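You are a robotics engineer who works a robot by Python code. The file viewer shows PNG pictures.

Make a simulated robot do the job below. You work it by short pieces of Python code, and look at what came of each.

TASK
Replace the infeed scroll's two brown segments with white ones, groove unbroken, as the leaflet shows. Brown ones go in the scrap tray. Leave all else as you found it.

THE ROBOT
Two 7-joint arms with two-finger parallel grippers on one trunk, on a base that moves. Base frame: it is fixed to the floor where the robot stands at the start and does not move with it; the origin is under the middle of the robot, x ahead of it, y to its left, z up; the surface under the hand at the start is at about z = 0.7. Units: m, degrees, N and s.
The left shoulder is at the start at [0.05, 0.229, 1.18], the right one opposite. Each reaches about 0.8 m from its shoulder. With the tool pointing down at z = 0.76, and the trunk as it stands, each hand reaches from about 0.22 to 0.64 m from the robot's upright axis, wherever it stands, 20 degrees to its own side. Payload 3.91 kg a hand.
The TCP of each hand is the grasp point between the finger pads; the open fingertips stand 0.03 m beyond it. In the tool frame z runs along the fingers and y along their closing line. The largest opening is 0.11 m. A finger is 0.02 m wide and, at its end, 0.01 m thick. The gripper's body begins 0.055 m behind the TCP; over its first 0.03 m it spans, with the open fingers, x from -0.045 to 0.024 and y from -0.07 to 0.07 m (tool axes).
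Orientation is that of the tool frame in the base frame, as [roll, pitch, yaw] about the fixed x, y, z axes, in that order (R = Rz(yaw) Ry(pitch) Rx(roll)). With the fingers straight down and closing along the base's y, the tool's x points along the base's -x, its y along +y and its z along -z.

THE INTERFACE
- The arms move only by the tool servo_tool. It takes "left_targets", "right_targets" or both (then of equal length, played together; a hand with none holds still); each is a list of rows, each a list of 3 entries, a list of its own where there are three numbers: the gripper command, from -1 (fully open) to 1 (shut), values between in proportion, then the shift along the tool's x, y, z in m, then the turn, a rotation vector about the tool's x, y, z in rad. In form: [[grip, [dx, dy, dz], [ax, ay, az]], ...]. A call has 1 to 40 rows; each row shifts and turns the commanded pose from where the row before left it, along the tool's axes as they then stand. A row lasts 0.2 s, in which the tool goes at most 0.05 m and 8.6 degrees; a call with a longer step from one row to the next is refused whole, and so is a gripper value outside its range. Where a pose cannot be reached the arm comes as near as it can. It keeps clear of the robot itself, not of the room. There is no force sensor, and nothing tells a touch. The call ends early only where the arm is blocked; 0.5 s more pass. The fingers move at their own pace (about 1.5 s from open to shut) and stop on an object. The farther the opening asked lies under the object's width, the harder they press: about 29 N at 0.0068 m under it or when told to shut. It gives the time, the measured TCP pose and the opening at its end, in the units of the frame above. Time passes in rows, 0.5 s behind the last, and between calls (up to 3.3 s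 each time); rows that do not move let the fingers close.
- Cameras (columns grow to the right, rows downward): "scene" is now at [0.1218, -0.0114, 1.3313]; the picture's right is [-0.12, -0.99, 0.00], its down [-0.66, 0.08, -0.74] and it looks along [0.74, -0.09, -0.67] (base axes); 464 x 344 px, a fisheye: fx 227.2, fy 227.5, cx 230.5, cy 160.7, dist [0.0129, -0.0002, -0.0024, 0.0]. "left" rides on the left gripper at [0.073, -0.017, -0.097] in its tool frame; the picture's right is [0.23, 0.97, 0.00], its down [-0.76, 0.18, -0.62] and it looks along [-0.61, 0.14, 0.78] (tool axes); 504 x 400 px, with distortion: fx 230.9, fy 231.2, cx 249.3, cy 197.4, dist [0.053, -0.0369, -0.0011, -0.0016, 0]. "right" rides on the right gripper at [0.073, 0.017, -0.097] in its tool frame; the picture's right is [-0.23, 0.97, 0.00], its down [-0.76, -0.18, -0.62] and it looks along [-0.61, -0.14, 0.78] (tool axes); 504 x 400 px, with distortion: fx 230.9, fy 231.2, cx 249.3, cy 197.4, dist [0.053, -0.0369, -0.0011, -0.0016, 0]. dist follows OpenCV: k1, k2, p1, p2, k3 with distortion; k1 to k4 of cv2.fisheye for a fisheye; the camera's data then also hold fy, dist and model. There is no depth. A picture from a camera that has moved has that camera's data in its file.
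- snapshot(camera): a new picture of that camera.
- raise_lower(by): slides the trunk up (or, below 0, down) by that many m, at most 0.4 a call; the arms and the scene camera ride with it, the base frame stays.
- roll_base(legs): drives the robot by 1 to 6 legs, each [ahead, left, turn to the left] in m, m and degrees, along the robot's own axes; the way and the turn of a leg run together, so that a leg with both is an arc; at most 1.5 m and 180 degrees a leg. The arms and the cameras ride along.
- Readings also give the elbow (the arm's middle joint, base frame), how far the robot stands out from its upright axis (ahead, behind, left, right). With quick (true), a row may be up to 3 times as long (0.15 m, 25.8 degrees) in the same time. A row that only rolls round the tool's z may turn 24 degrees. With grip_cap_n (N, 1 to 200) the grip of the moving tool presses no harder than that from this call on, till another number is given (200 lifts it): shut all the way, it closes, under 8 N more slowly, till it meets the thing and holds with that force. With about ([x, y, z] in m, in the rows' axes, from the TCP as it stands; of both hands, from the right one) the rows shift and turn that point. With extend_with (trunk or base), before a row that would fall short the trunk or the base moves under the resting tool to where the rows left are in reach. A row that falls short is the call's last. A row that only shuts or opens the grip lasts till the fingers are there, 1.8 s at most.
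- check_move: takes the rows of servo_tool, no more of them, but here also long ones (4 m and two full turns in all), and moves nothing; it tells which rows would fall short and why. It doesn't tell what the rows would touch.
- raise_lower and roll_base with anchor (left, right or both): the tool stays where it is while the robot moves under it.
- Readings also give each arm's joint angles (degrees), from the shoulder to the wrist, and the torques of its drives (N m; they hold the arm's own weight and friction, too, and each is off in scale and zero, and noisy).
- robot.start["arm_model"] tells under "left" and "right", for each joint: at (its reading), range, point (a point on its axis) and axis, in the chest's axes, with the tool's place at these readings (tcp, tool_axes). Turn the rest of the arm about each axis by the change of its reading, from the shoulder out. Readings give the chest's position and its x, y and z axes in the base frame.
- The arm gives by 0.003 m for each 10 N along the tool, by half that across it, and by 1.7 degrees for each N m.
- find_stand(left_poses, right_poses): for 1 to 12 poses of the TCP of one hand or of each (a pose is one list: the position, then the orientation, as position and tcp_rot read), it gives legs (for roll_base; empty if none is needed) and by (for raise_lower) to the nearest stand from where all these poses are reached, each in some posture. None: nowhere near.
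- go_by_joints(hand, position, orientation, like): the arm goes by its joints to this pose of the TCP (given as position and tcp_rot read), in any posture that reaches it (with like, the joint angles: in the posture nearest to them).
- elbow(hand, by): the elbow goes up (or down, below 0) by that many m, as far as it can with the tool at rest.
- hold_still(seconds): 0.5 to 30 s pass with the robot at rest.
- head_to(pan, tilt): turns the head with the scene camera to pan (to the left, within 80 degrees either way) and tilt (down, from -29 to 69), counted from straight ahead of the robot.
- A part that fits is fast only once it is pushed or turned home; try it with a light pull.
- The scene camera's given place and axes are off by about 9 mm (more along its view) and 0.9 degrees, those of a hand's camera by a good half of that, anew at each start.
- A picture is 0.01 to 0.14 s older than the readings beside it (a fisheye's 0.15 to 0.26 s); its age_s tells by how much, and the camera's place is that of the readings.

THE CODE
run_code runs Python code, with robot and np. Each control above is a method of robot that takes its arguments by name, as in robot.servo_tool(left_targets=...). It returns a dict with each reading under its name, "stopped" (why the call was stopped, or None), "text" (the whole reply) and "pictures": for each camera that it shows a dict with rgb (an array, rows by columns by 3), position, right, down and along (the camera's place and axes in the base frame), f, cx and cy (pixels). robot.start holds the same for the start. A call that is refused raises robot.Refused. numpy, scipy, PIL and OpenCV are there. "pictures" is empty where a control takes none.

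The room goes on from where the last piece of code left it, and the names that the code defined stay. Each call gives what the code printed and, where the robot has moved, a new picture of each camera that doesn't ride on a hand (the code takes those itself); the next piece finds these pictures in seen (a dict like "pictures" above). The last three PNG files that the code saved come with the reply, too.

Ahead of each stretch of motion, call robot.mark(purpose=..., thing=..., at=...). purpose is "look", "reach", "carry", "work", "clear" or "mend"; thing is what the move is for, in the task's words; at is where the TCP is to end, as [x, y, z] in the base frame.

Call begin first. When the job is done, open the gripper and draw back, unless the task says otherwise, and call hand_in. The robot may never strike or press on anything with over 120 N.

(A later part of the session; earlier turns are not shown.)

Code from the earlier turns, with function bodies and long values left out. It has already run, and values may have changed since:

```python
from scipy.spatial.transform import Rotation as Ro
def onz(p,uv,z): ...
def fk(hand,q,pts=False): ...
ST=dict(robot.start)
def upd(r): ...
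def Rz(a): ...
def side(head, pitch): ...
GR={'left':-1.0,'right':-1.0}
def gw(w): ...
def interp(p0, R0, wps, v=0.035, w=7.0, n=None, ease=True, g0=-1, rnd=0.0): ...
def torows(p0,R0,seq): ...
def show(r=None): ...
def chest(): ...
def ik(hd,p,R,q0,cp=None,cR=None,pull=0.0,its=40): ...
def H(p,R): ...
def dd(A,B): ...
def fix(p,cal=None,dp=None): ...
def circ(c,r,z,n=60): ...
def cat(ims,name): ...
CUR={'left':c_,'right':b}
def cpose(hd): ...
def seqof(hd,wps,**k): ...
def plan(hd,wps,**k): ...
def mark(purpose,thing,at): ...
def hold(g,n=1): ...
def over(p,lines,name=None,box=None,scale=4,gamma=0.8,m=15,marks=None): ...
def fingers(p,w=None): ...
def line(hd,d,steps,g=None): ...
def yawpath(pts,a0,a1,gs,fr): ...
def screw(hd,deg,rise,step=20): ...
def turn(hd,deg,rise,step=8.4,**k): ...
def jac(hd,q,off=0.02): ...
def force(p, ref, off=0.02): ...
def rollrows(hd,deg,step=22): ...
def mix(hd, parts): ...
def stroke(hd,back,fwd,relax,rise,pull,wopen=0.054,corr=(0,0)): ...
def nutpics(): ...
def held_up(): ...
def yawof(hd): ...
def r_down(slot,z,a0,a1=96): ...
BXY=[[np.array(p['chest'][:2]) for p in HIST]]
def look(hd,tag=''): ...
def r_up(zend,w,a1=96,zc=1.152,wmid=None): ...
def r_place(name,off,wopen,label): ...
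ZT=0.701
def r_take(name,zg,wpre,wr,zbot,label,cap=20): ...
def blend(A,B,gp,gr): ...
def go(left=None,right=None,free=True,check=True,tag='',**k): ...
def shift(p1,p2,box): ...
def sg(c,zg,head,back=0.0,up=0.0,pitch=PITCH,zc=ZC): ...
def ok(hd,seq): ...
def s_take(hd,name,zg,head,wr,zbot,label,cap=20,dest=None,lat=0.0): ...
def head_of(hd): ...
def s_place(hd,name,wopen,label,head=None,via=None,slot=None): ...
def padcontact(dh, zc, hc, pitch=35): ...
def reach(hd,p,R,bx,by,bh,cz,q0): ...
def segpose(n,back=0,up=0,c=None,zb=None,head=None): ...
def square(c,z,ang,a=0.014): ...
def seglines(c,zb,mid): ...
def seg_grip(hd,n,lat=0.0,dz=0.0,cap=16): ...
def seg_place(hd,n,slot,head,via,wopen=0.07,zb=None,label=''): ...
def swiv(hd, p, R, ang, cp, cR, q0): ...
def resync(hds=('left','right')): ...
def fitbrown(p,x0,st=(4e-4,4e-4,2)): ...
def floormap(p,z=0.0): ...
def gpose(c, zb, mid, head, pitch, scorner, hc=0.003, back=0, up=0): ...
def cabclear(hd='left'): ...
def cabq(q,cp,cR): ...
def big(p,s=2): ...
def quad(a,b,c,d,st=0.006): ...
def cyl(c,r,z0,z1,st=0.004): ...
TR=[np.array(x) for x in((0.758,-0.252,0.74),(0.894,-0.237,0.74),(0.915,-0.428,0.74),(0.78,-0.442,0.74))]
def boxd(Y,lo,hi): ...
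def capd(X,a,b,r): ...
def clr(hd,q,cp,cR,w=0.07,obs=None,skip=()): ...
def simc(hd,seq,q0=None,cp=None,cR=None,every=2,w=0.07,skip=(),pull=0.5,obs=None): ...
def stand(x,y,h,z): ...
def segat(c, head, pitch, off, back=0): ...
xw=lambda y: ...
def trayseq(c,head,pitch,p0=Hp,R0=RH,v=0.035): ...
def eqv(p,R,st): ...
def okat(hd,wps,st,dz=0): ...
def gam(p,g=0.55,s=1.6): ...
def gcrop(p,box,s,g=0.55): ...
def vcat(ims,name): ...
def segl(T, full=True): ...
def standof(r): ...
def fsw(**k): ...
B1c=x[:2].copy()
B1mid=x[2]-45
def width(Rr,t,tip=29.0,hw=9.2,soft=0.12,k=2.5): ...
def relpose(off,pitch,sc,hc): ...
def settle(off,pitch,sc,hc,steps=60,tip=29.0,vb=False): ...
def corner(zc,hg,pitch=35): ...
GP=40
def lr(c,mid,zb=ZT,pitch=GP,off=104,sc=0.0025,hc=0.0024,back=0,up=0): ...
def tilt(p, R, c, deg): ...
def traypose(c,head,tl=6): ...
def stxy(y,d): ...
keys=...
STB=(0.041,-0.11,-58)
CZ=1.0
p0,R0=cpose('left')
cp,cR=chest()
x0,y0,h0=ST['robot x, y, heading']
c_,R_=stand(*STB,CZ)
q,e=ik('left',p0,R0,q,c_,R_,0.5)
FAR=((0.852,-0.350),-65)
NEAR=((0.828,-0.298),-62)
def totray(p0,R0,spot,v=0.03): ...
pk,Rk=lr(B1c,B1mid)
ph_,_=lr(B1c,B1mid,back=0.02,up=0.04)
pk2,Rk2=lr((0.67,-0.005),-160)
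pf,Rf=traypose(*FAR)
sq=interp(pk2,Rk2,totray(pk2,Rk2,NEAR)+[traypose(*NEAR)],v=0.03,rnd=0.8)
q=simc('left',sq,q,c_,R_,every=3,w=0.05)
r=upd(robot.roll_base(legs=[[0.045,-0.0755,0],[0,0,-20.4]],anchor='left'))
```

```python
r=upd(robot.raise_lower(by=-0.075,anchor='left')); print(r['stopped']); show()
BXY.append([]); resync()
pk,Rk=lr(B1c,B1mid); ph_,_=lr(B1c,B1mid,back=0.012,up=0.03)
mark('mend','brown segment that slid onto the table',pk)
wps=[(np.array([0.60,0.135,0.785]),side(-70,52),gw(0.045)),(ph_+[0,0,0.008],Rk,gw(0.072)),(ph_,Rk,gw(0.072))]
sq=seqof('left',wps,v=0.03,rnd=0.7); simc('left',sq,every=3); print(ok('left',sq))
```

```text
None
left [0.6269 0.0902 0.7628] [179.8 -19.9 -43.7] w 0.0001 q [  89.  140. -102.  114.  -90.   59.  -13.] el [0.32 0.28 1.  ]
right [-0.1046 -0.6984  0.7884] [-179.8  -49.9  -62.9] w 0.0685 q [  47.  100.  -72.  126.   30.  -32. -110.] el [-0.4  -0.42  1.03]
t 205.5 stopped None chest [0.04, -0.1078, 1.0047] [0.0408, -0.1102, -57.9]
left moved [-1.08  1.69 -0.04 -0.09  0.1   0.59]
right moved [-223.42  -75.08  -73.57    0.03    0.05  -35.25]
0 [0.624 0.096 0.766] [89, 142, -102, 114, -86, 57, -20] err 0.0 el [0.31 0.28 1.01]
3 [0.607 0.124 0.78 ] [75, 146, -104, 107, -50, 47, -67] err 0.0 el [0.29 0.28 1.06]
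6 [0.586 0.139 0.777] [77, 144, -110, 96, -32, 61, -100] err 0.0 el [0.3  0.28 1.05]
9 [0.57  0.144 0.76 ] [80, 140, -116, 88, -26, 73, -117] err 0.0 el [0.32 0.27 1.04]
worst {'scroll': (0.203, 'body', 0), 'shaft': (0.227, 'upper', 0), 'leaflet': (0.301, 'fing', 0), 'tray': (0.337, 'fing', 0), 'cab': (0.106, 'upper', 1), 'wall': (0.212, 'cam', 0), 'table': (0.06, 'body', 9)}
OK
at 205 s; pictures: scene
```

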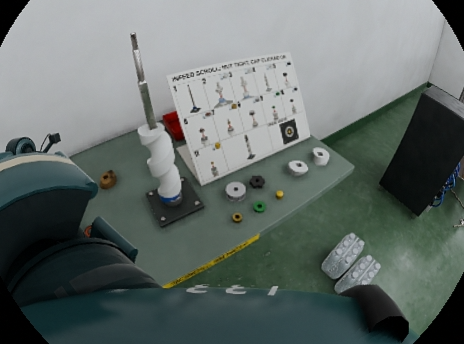

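```python
go(left=torows(*cpose('left'),sq),tag='B1 hover3'); pl=CUR['left']; print(ST['left_elbow'],cabclear())
x,c=fitbrown(pl,[B1c[0],B1c[1],0.723,B1mid+45]); print(x,c)
B1c=x[:2].copy(); B1mid=x[2]-45
over(pl,segl(H(np.r_[B1c,ZT],Rz(B1mid)))+fingers(pl),'l.png',box=(150,100,360,270),scale=5,gamma=0.8)
```

```text
left at [0.5701 0.1437 0.7599] w 0.0727 meas-cmd [ 0.46 -0.82  0.07 -0.23 -0.18  0.42] q [85, 142, -114, 88, -32, 75, -112] tq [-6.63, 0.78, 8.9, -0.78, 0.68, 0.21, 0.01]
t 208.2 chest [0.0418, -0.1082, 1.0018]
[0.3089, 0.2783, 1.0103] 0.173
[   0.575     0.121  -141.0651] 20.839146
at 208 s; pictures: scene, l.png
```

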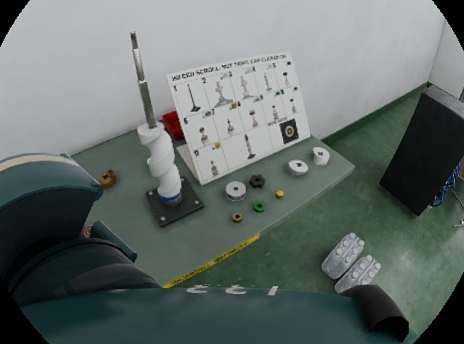

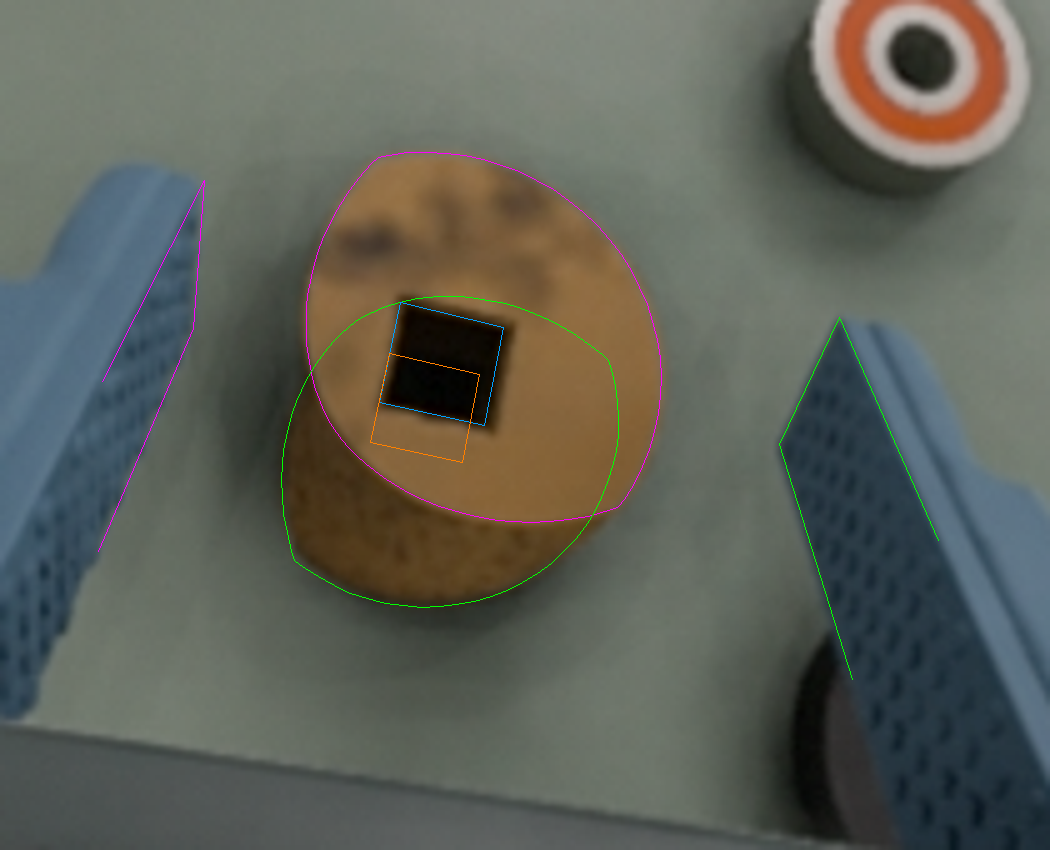

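```python
pk,Rk=lr(B1c,B1mid); mark('mend','brown segment that slid onto the table',pk)
go(left=plan('left',[(pk+[0,0,0.012]-0.003*Rk[:,2],Rk,gw(0.068)),(pk+[0,0,0.001],Rk,gw(0.068))],v=0.015),tag='B1 pre3'); pl=CUR['left']
x,c=fitbrown(pl,[B1c[0],B1c[1],0.723,B1mid+45]); print(x,c)
B1c=x[:2].copy(); B1mid=x[2]-45; pk,Rk=lr(B1c,B1mid); print('to go',dd(pl['Tm'],H(pk,Rk)))
over(pl,segl(H(np.r_[B1c,ZT],Rz(B1mid)))+fingers(pl),'l.png',box=(150,100,360,270),scale=5,gamma=0.8)
```

```text
left at [0.5661 0.1342 0.7312] w 0.0684 meas-cmd [-1.48 -0.39  0.61 -0.17  0.16  0.3 ] q [80, 143, -121, 94, -22, 58, -114] tq [-6.73, 1.08, 8.01, -0.94, 0.46, 0.25, -0.05]
t 209.5 chest [0.0401, -0.1077, 1.0021]
[   0.5741    0.1206 -141.4672] 74.799385
to go [ 0.64  0.06 -1.61  0.17 -0.16 -0.7 ]
at 209 s; pictures: scene, l.png
```

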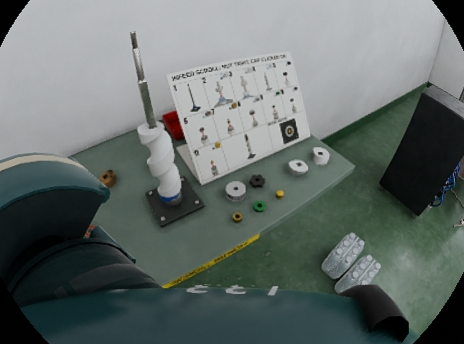

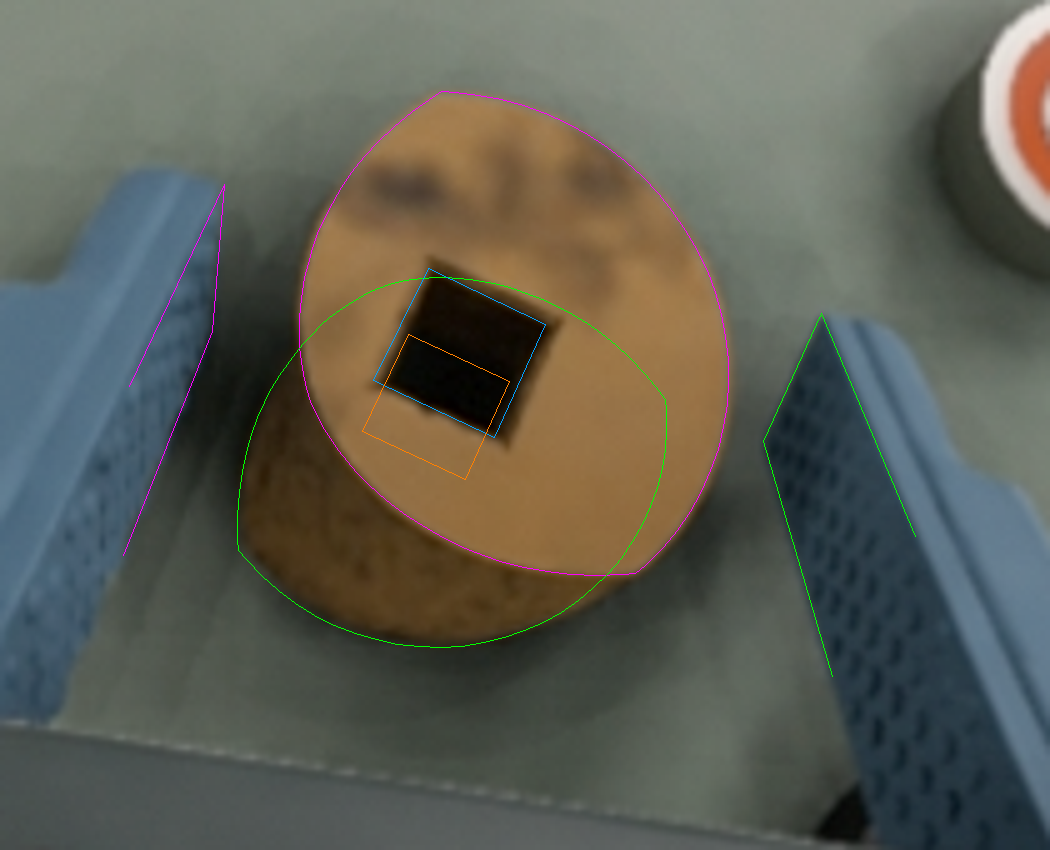

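```python
go(left=plan('left',[(pk,Rk)],n=1)+hold(1.0),tag='B1 grip3',grip_cap_n=13,free=False); g0=CUR['left']
assert 0.046<g0['w']<0.050
mark('carry','brown segment to the scrap tray',traypose(*FAR)[0])
go(left=line('left',(0,0,1),[0.005,0.01,0.007]),tag='B1 lift3'); g1=CUR['left']
print(shift(g0,g1,(225,140,285,195)))
cat([over(p,[],None,box=(150,100,360,270),scale=4,gamma=0.8) for p in(g0,g1)],'l.png')
```

```text
left at [0.5661 0.1341 0.7299] w 0.0487 meas-cmd [ 0.4   1.62  0.52 -0.14  0.26  0.26] q [79, 142, -121, 94, -20, 59, -116] tq [-6.38, 1.34, 6.73, -1.39, 0.3, 0.26, -0.07]
t 211.0 chest [0.041, -0.1074, 1.0015]
left at [0.5663 0.1357 0.7524] w 0.0487 meas-cmd [ 0.15  1.79  0.54 -0.14  0.12  0.29] q [72, 142, -119, 96, -14, 58, -118] tq [-6.35, 3.44, 7.53, -1.4, 0.56, 0.51, -0.08]
t 212.1 chest [0.0416, -0.1074, 1.0045]
(array([ 0.1158, -0.4199]), 0.9472175865309276)
at 212 s; pictures: scene, l.png
```

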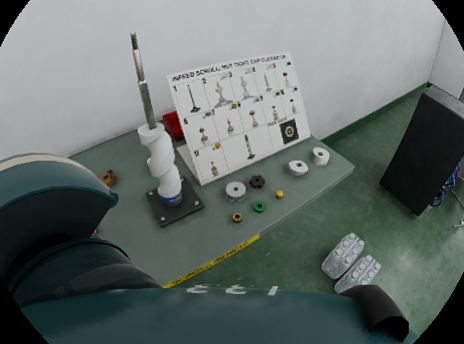

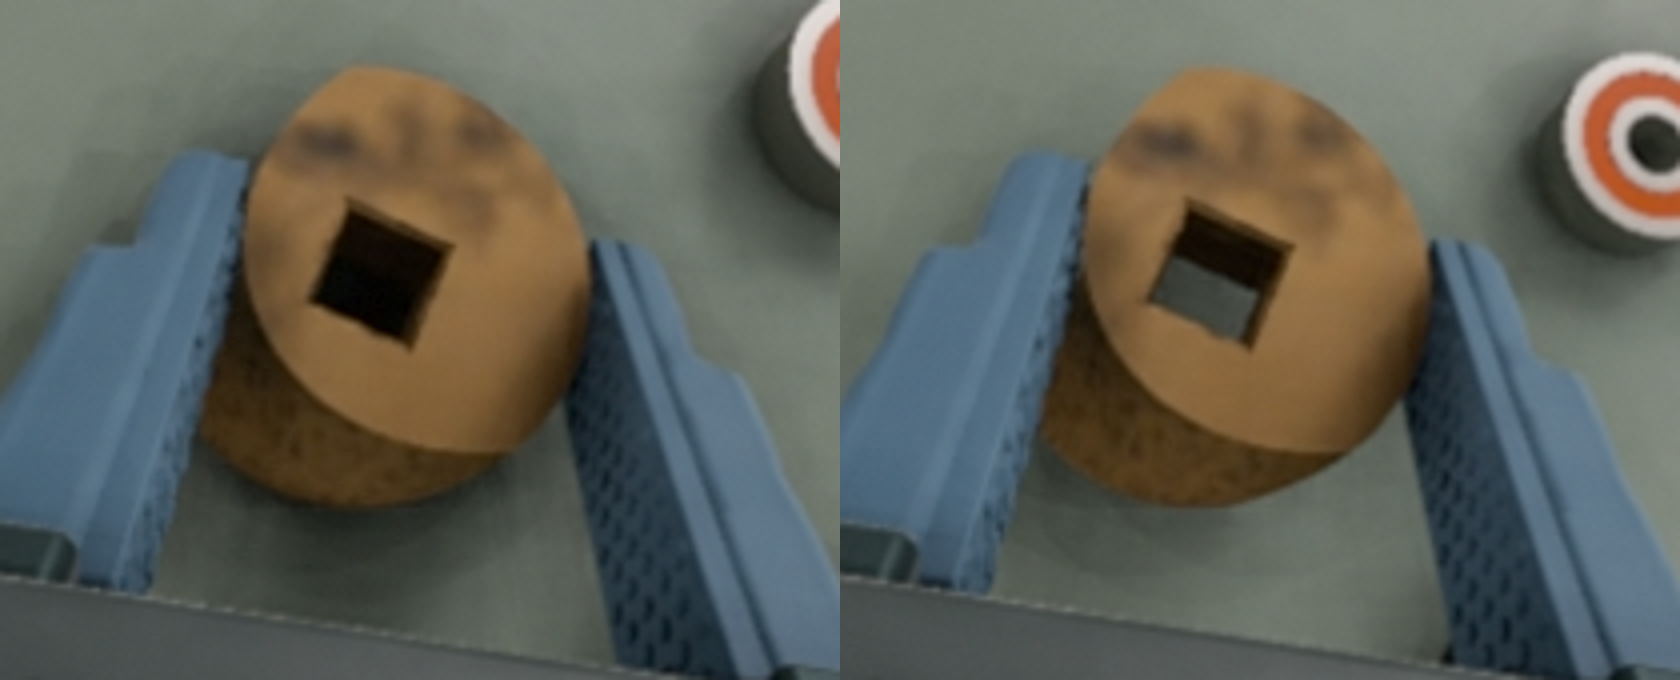

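```python
pf,Rf=traypose(*FAR)
wps=[(np.array([0.675,0.085,0.762]),side(-74,40)),(np.array([0.755,-0.01,0.765]),side(-68,42)),(np.array([0.79,-0.12,0.785]),Rf),(np.array([0.805,-0.21,0.795]),Rf)]
sq=seqof('left',wps,v=0.026,rnd=1.2); simc('left',sq,every=3,w=0.05)
go(left=torows(*cpose('left'),sq),tag='B1 tray way'); pl=CUR['left']; print(ST['left_elbow'],clr('left',ST['left_joint angles'],*chest(),w=0.05))
over(pl,[np.array(TR+TR[:1]),circ(FAR[0],0.03,0.705),circ(NEAR[0],0.03,0.705)],'l.png',box=(0,0,504,400),scale=2.4,gamma=0.8)
```

```text
0 [0.578 0.13  0.753] [71, 140, -119, 95, -12, 57, -119] err 0.0 el [0.33 0.27 1.07]
3 [0.646 0.099 0.759] [69, 131, -114, 91, -7, 51, -112] err 0.0 el [0.37 0.26 1.07]
6 [0.703 0.052 0.763] [65, 123, -107, 88, -5, 44, -104] err 0.0 el [0.42 0.23 1.06]
9 [ 0.749 -0.007  0.766] [59, 114, -98, 86, -7, 36, -93] err 0.0 el [0.46 0.21 1.06]
12 [ 0.776 -0.076  0.777] [45, 107, -79, 86, -20, 29, -74] err 0.0 el [0.49 0.17 1.06]
15 [ 0.795 -0.148  0.788] [33, 99, -58, 83, -46, 30, -46] err 0.0 el [0.52 0.14 1.04]
18 [ 0.805 -0.21   0.795] [38, 88, -49, 79, -70, 37, -28] err 0.0 el [0.54 0.11 0.99]
worst {'scroll': (0.148, 'fore', 18), 'shaft': (0.169, 'fore', 18), 'leaflet': (0.078, 'fing', 17), 'tray': (0.029, 'fing', 18), 'cab': (0.134, 'upper', 0), 'wall': (0.063, 'body', 17), 'table': (0.053, 'body', 0)}
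left at [ 0.8068 -0.2095  0.7943] w 0.0487 meas-cmd [ 2.34  0.64 -0.87 -0.01 -0.09  0.18] q [41, 87, -52, 78, -70, 38, -28] tq [8.22, 9.7, 10.79, -0.64, 0.34, -0.59, -0.06]
t 216.3 chest [0.0415, -0.1074, 1.0045]
[0.5384, 0.1135, 0.9931] {'scroll': (0.147, 'fore'), 'shaft': (0.168, 'fore'), 'leaflet': (0.08, 'fing'), 'tray': (0.027, 'fing'), 'cab': (0.3, 'upper'), 'wall': (0.06, 'body'), 'table': (0.102, 'body')}
at 216 s; pictures: scene, l.png
```

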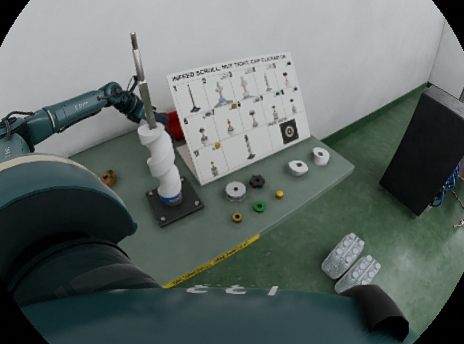

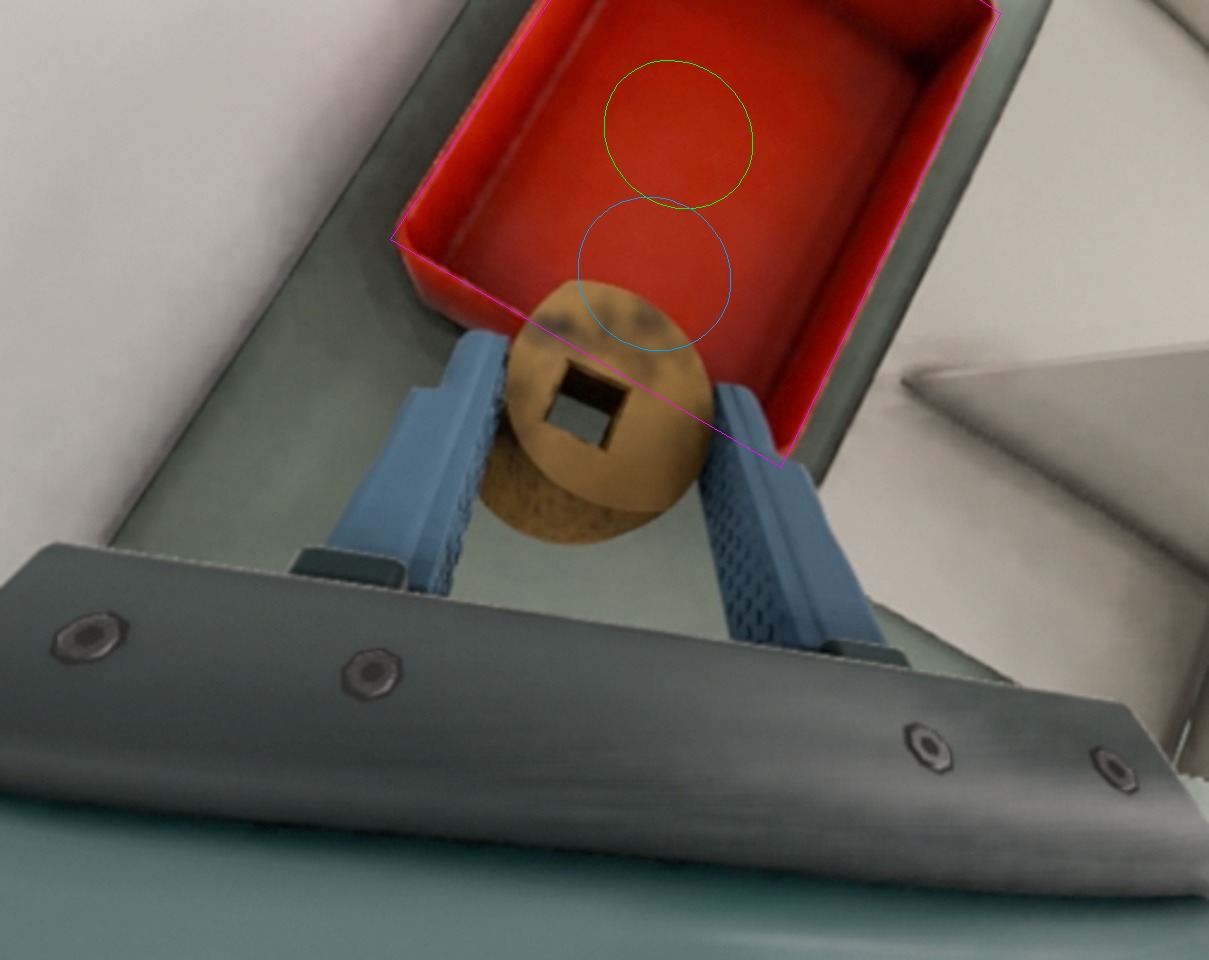

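```python
q_=fix(pl)
for uv in((920,70),(452,258)):
    print([np.round(onz(q_,np.array(uv)/2.4,z),4) for z in(0.701,0.704,0.708)])
for uv in((990,18),(410,240),(779,450)): print('rim inner',np.round(onz(q_,np.array(uv)/2.4,0.74),4))
wps=[(pf+[-0.008,0.03,0.05],Rf),(pf+[-0.002,0.005,0.025],Rf),(pf+[0,0,0.005],Rf)]
sq=seqof('left',wps,v=0.024,rnd=0.8); simc('left',sq,every=2,w=0.066); print(ok('left',sq))
```

```text
[array([ 0.787 , -0.4482,  0.701 ]), array([ 0.7875, -0.4444,  0.704 ]), array([ 0.788 , -0.4393,  0.708 ])]
[array([ 0.8914, -0.2561,  0.701 ]), array([ 0.8903, -0.2552,  0.704 ]), array([ 0.8888, -0.2539,  0.708 ])]
rim inner [ 0.7819 -0.4369  0.74  ]
rim inner [ 0.8894 -0.2402  0.74  ]
rim inner [ 0.7614 -0.2563  0.74  ]
0 [ 0.81  -0.221  0.794] [42, 86, -52, 77, -72, 39, -27] err 0.0 el [0.54 0.11 0.98]
2 [ 0.822 -0.266  0.791] [49, 76, -52, 70, -82, 44, -24] err 0.0 el [0.55 0.07 0.96]
4 [ 0.833 -0.31   0.786] [56, 67, -53, 61, -87, 46, -24] err 0.0 el [0.56 0.02 0.94]
6 [ 0.841 -0.339  0.755] [57, 59, -54, 51, -88, 45, -28] err 0.0 el [ 0.56 -0.02  0.92]
7 [ 0.842 -0.342  0.743] [57, 57, -54, 49, -87, 44, -30] err 0.0 el [ 0.56 -0.03  0.92]
worst {'scroll': (0.06, 'upper', 7), 'shaft': (0.082, 'upper', 7), 'leaflet': (0.027, 'body', 7), 'tray': (0.008, 'fing', 7), 'cab': (0.306, 'upper', 0), 'wall': (0.041, 'body', 6), 'table': (0.051, 'body', 7)}
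OK
at 216 s; pictures: scene
```

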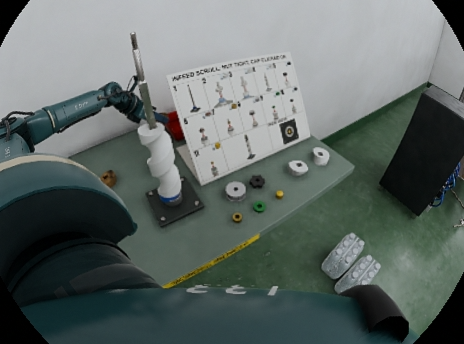

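```python
go(left=torows(*cpose('left'),sq),tag='B1 tray low'); g0=CUR['left']; print(ST['left_elbow'],clr('left',ST['left_joint angles'],*chest(),w=0.066))
p0,R0=cpose('left'); dz=pf[2]-(p0[2]+g0['Tm'][2,3])/2; print(dz)
go(left=plan('left',[(p0+[0,0,dz],None)],n=2)+hold(GR['left'])+hold(gw(0.066)),tag='B1 tray free',free=False); g1=CUR['left']
cat([over(p,[np.array(TR+TR[:1])],None,box=(110,40,400,300),scale=3.2,gamma=0.8) for p in(g0,g1)],'l.png')
```

```text
left at [ 0.8417 -0.3429  0.744 ] w 0.0487 meas-cmd [-0.01 -0.75  0.91 -0.02 -0.07  0.09] q [56, 56, -51, 48, -89, 45, -30] tq [13.72, 5.75, 7.6, 0.58, 0.18, -0.63, 0.02]
t 218.4 chest [0.0416, -0.1075, 1.0045]
[0.5581, -0.0297, 0.9121] {'scroll': (0.057, 'upper'), 'shaft': (0.079, 'upper'), 'leaflet': (0.026, 'body'), 'tray': (0.008, 'fing'), 'cab': (0.409, 'upper'), 'wall': (0.04, 'body'), 'table': (0.053, 'body')}
-0.005750277717415986
left at [ 0.8417 -0.3429  0.7383] w 0.0666 meas-cmd [-0.08 -0.44  0.31 -0.01 -0.08  0.04] q [56, 56, -51, 47, -89, 45, -31] tq [13.8, 6.63, 7.68, 0.84, 0.22, -0.6, -0.04]
t 219.5 chest [0.0415, -0.1075, 1.0045]
at 220 s; pictures: scene, l.png
```

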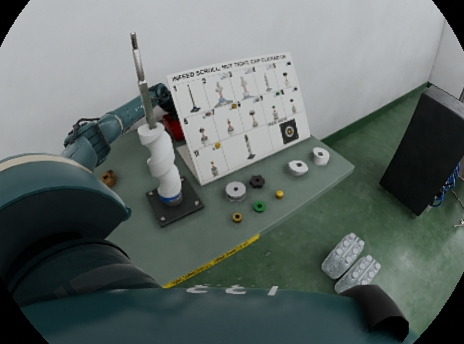

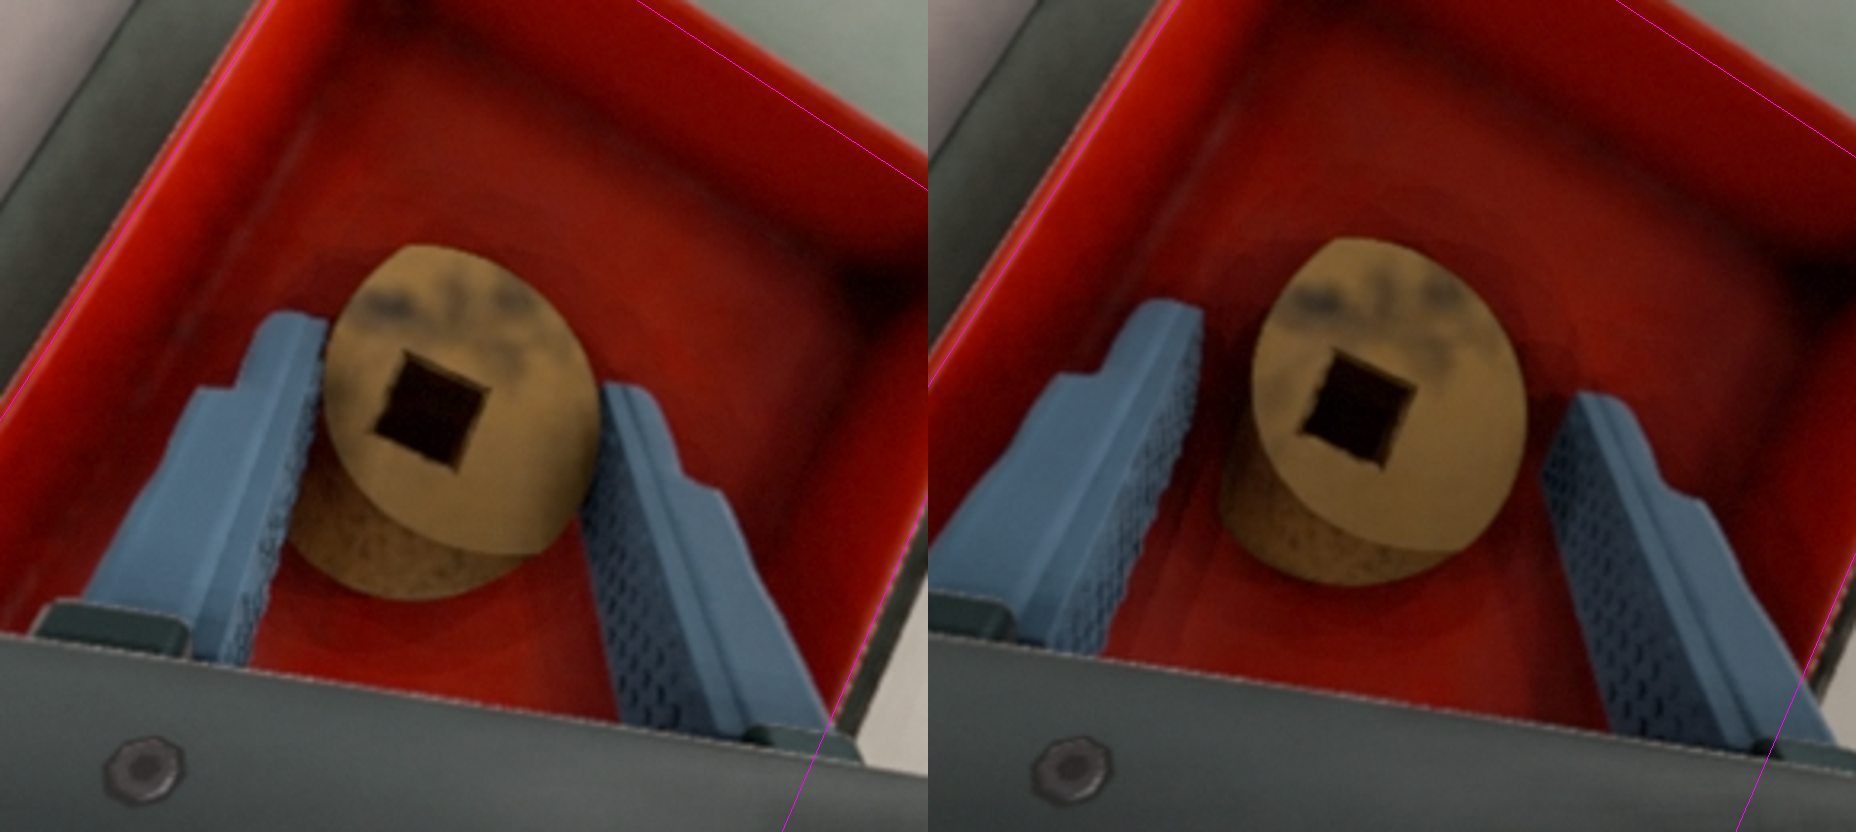

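```python
B2c=np.array([0.670,-0.005]); B2mid=-156
pk,Rk=lr(B2c,B2mid); ph_,_=lr(B2c,B2mid,back=0.010,up=0.028); p0,R0=cpose('left')
wps=[(p0+[-0.004,0.008,0.04],R0),(np.array([0.80,-0.225,0.795]),R0),(np.array([0.715,-0.07,0.785]),Rk,gw(0.072)),(ph_+[0,0,0.008],Rk),(ph_,Rk)]
sq=seqof('left',wps,v=0.036,rnd=0.8); simc('left',sq,every=3,w=0.07)
k=3; rows=torows(*cpose('left'),sq)
mark('reach','second brown segment',pk)
go(left=rows,tag='B2 hover2'); pl=CUR['left']; print(ST['left_elbow'],cabclear())
x,c=fitbrown(pl,[B2c[0],B2c[1],0.723,B2mid+45]); print(x,c)
B2c=x[:2].copy(); B2mid=x[2]-45
over(pl,segl(H(np.r_[B2c,ZT],Rz(B2mid)))+fingers(pl),'l.png',box=(150,100,360,270),scale=5,gamma=0.8)
```

```text
0 [ 0.84  -0.34   0.755] [56, 59, -51, 51, -90, 46, -28] err 0.0 el [ 0.56 -0.02  0.92]
3 [ 0.812 -0.26   0.79 ] [47, 78, -51, 74, -81, 42, -22] err 0.0 el [0.55 0.08 0.96]
6 [ 0.768 -0.167  0.791] [40, 101, -64, 94, -64, 21, -23] err 0.0 el [0.51 0.15 1.04]
9 [ 0.718 -0.077  0.785] [55, 117, -90, 109, -55, 7, -32] err 0.0 el [0.45 0.21 1.08]
12 [0.657 0.002 0.767] [78, 134, -111, 116, -53, 14, -50] err 0.0 el [0.35 0.27 1.04]
13 [0.65  0.011 0.758] [80, 136, -113, 116, -52, 15, -53] err 0.0 el [0.35 0.27 1.03]
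worst {'scroll': (0.066, 'upper', 0), 'shaft': (0.088, 'upper', 0), 'leaflet': (0.028, 'body', 0), 'tray': (0.008, 'fing', 0), 'cab': (0.126, 'upper', 13), 'wall': (0.042, 'body', 0), 'table': (0.058, 'body', 13)}
left at [0.6488 0.0093 0.756 ] w 0.0716 meas-cmd [-1.8  -1.61 -2.42  0.29 -0.13  0.1 ] q [79, 135, -113, 116, -51, 13, -53] tq [-3.84, 1.23, 8.91, -0.23, 0.16, -0.58, 0.0]
t 222.8 chest [0.0406, -0.1073, 1.0046]
[0.3488, 0.2664, 1.0368] 0.19
[   0.6711   -0.0024 -111.9252] 118.32065
at 223 s; pictures: scene, l.png
```

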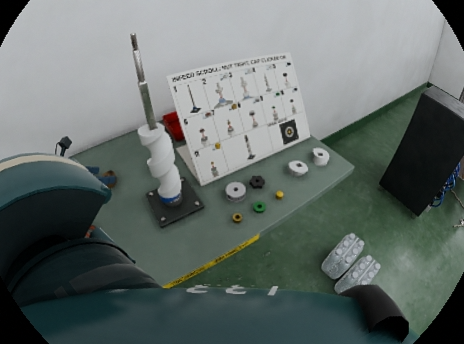

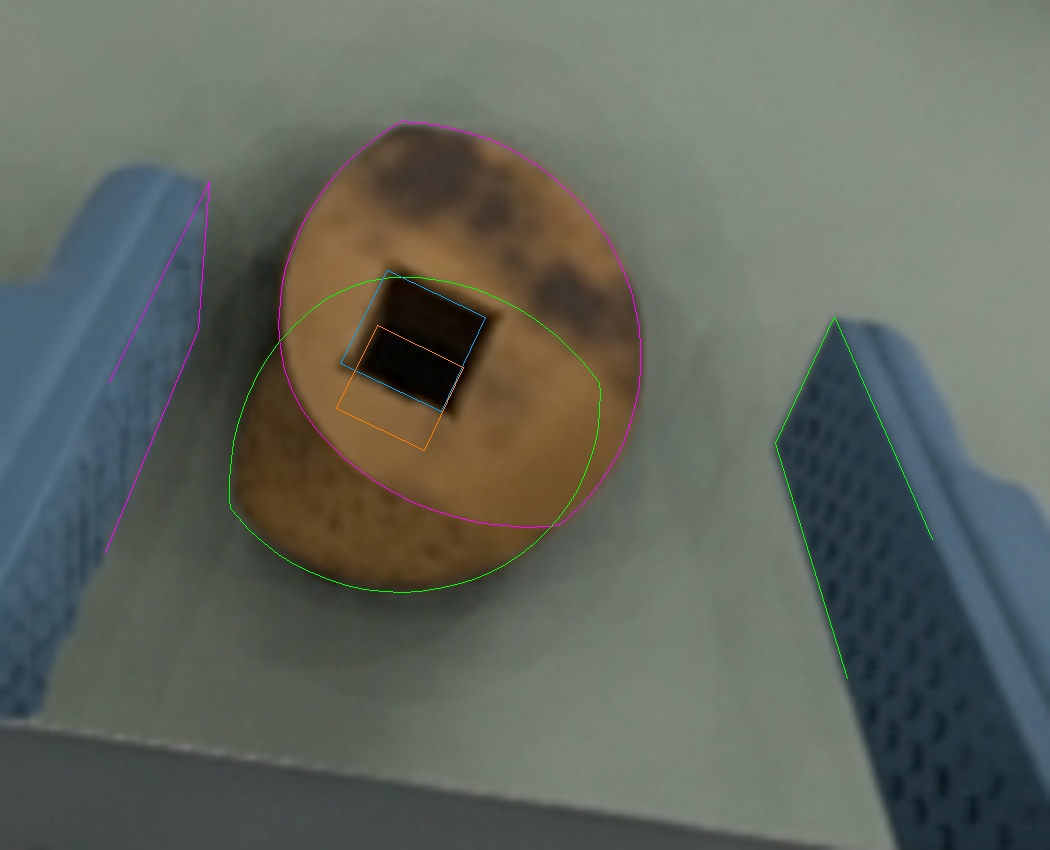

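```python
pk,Rk=lr(B2c,B2mid); mark('reach','second brown segment',pk)
go(left=plan('left',[(pk+[0,0,0.012]-0.003*Rk[:,2],Rk,gw(0.068)),(pk+[0,0,0.0005],Rk,gw(0.068))],v=0.015),tag='B2 pre2'); pl=CUR['left']
x,c=fitbrown(pl,[B2c[0],B2c[1],0.723,B2mid+45]); print(x,c)
B2c=(x[:2]+B2c)/2; B2mid=x[2]-45; pk,Rk=lr(B2c,B2mid); e=dd(pl['Tm'],H(pk,Rk)); print('to go',e)
assert np.abs(e[:3]).max()<4
go(left=(plan('left',[(pk,Rk)],n=1) if np.abs(e[:3]).max()>0.8 else [])+hold(1.0),tag='B2 grip2',grip_cap_n=13,free=False); g0=CUR['left']
assert 0.046<g0['w']<0.050
mark('carry','second brown segment to the scrap tray',traypose(*NEAR)[0])
go(left=line('left',(0,0,1),[0.005,0.01,0.007]),tag='B2 lift2'); g1=CUR['left']
cat([over(p,[],None,box=(150,100,360,270),scale=4,gamma=0.8) for p in(g0,g1)],'l.png')
```

```text
left at [0.6581 0.0052 0.7308] w 0.0682 meas-cmd [ 1.13 -0.44  0.88 -0.19  0.04  0.04] q [85, 132, -119, 112, -51, 14, -57] tq [-3.83, 0.12, 9.07, 0.15, 0.11, -0.53, -0.03]
t 223.7 chest [0.0407, -0.1072, 1.0046]
[   0.6714   -0.003  -111.6441] 213.62381
to go [-1.01  0.09 -1.38  0.19 -0.04  0.24]
left at [0.6576 0.0051 0.7299] w 0.0488 meas-cmd [-0.08  0.43  0.09 -0.12  0.09  0.16] q [85, 132, -119, 112, -51, 13, -56] tq [-2.59, 0.74, 8.85, -0.14, 0.15, -0.39, -0.03]
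t 225.3 chest [0.0406, -0.1073, 1.0046]
left at [0.6572 0.005  0.7528] w 0.0488 meas-cmd [-0.91 -0.09  2.04 -0.08  0.13  0.16] q [80, 133, -113, 114, -51, 14, -54] tq [-2.86, 1.69, 8.88, -0.28, 0.15, -0.57, -0.06]
t 226.3 chest [0.0406, -0.1073, 1.0046]
at 226 s; pictures: scene, l.png
```

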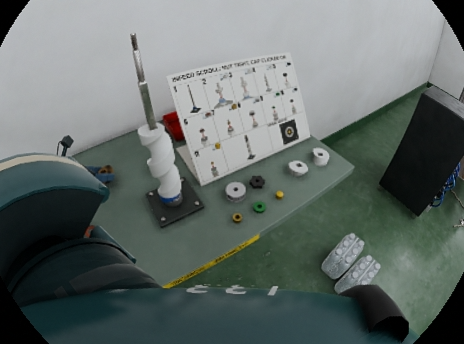

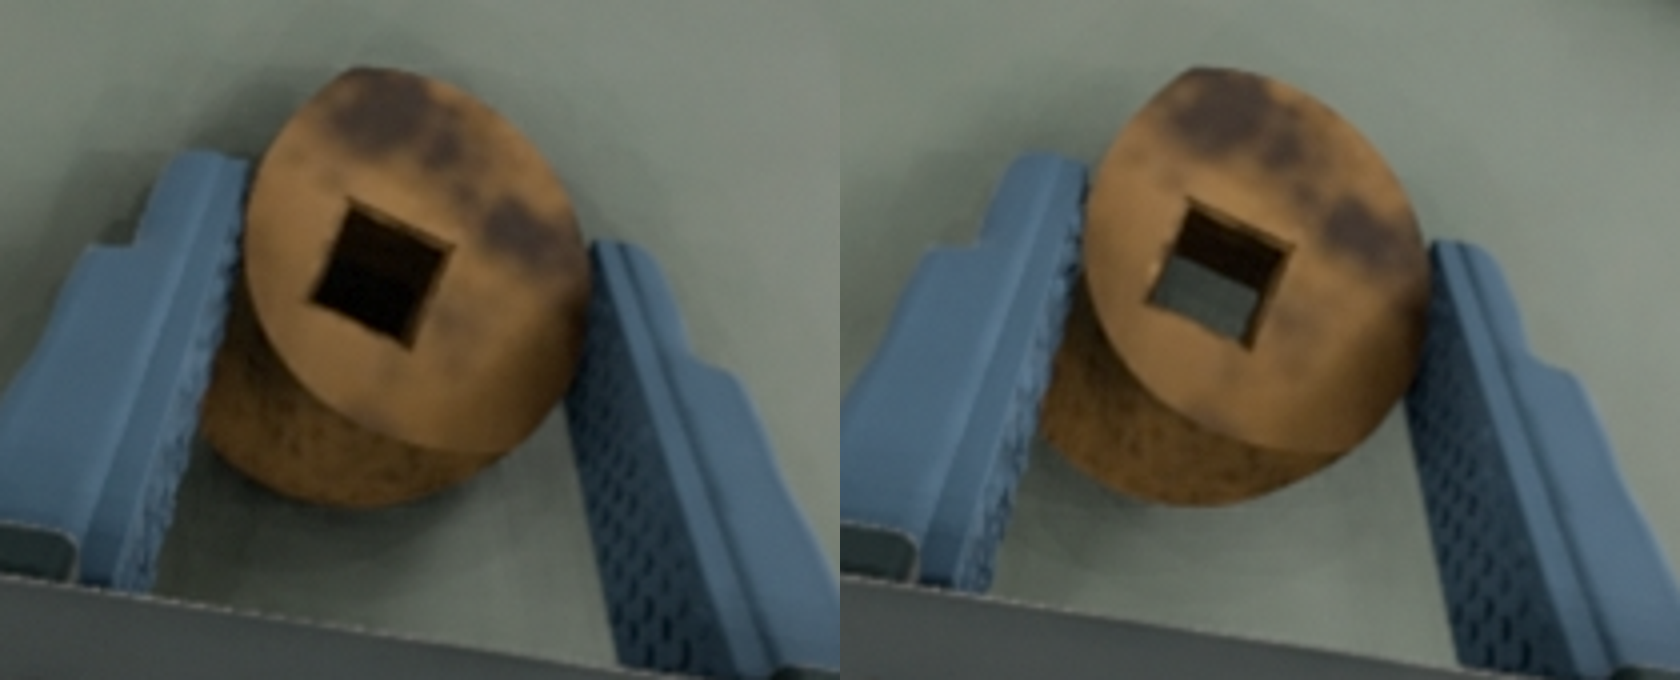

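```python
NEAR=((0.827,-0.297),-63); pn,Rn=traypose(*NEAR)
wps=[(np.array([0.74,-0.045,0.766]),side(-57,42)),(np.array([0.785,-0.14,0.785]),Rn),(np.array([0.803,-0.235,0.792]),Rn),(pn+[-0.002,0.002,0.045],Rn),(pn+[0,0,0.016],Rn)]
sq=seqof('left',wps,v=0.026,rnd=0.8); simc('left',sq,every=4,w=0.05)
go(left=torows(*cpose('left'),sq),tag='B2 tray low'); g0=CUR['left']; print(ST['left_elbow'],clr('left',ST['left_joint angles'],*chest(),w=0.062))
over(g0,[np.array(TR+TR[:1]),circ(FAR[0],0.007,0.727)],'l.png',box=(110,20,400,300),scale=4,gamma=0.8)
```

```text
0 [ 0.668 -0.002  0.755] [80, 131, -112, 112, -50, 15, -54] err 0.0 el [0.37 0.26 1.03]
4 [ 0.747 -0.061  0.769] [75, 114, -102, 97, -49, 22, -48] err 0.0 el [0.45 0.21 1.03]
8 [ 0.787 -0.154  0.786] [70, 98, -88, 86, -63, 32, -33] err 0.0 el [0.51 0.15 1.01]
12 [ 0.807 -0.254  0.789] [72, 82, -84, 76, -76, 35, -19] err 0.0 el [0.55 0.08 0.99]
15 [ 0.816 -0.29   0.754] [69, 74, -84, 68, -75, 32, -21] err 0.0 el [0.56 0.04 0.97]
worst {'scroll': (0.103, 'fore', 15), 'shaft': (0.125, 'fore', 15), 'leaflet': (0.033, 'body', 15), 'tray': (0.015, 'fing', 15), 'cab': (0.135, 'upper', 0), 'wall': (0.061, 'body', 15), 'table': (0.055, 'body', 0)}
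left at [ 0.8162 -0.2908  0.7547] w 0.0488 meas-cmd [-0.37 -1.36  0.37 -0.02  0.13  0.13] q [67, 73, -81, 68, -77, 33, -20] tq [10.66, 5.21, 9.92, -0.74, 0.21, -0.67, -0.08]
t 229.9 chest [0.0404, -0.1082, 1.0033]
[0.5588, 0.0447, 0.9647] {'scroll': (0.101, 'fore'), 'shaft': (0.123, 'fore'), 'leaflet': (0.03, 'body'), 'tray': (0.008, 'fing'), 'cab': (0.373, 'upper'), 'wall': (0.063, 'body'), 'table': (0.062, 'body')}
at 230 s; pictures: scene, l.png
```

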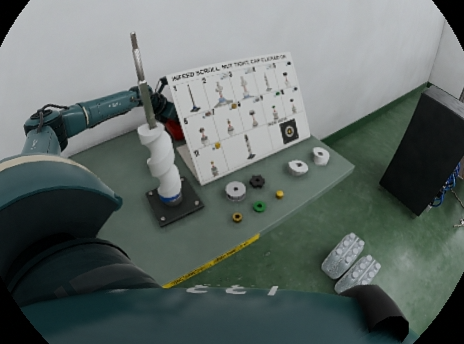

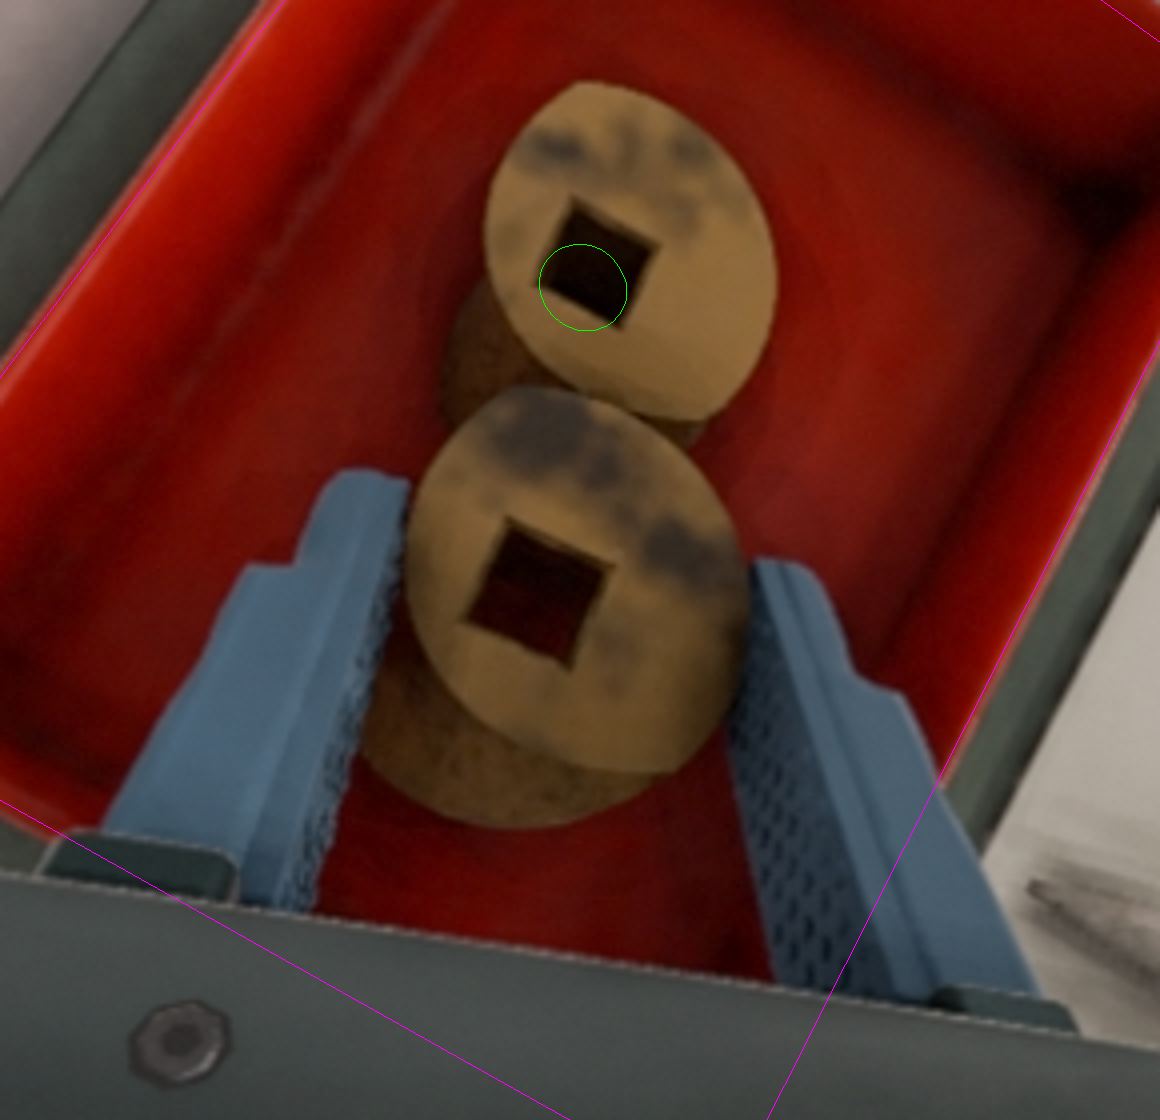

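```python
p0,R0=cpose('left')
go(left=plan('left',[(np.array([p0[0]+0.002,p0[1],pn[2]-0.001]),None)],n=3)+hold(GR['left'])+hold(gw(0.063)),tag='B2 tray free',free=False); g1=CUR['left']
print(force(g1,g0))
over(g1,[np.array(TR+TR[:1])],'l.png',box=(60,0,440,300),scale=3,gamma=0.8)
```

```text
left at [ 0.8182 -0.2908  0.7375] w 0.0625 meas-cmd [-1.52 -0.23 -0.21 -0.01  0.07  0.11] q [65, 72, -80, 66, -75, 32, -22] tq [11.4, 4.57, 9.48, -0.8, 0.12, -0.59, -0.05]
t 231.1 chest [0.0403, -0.1082, 1.0033]
[ 0.3 -0.2 -0.9]
at 231 s; pictures: scene, l.png
```

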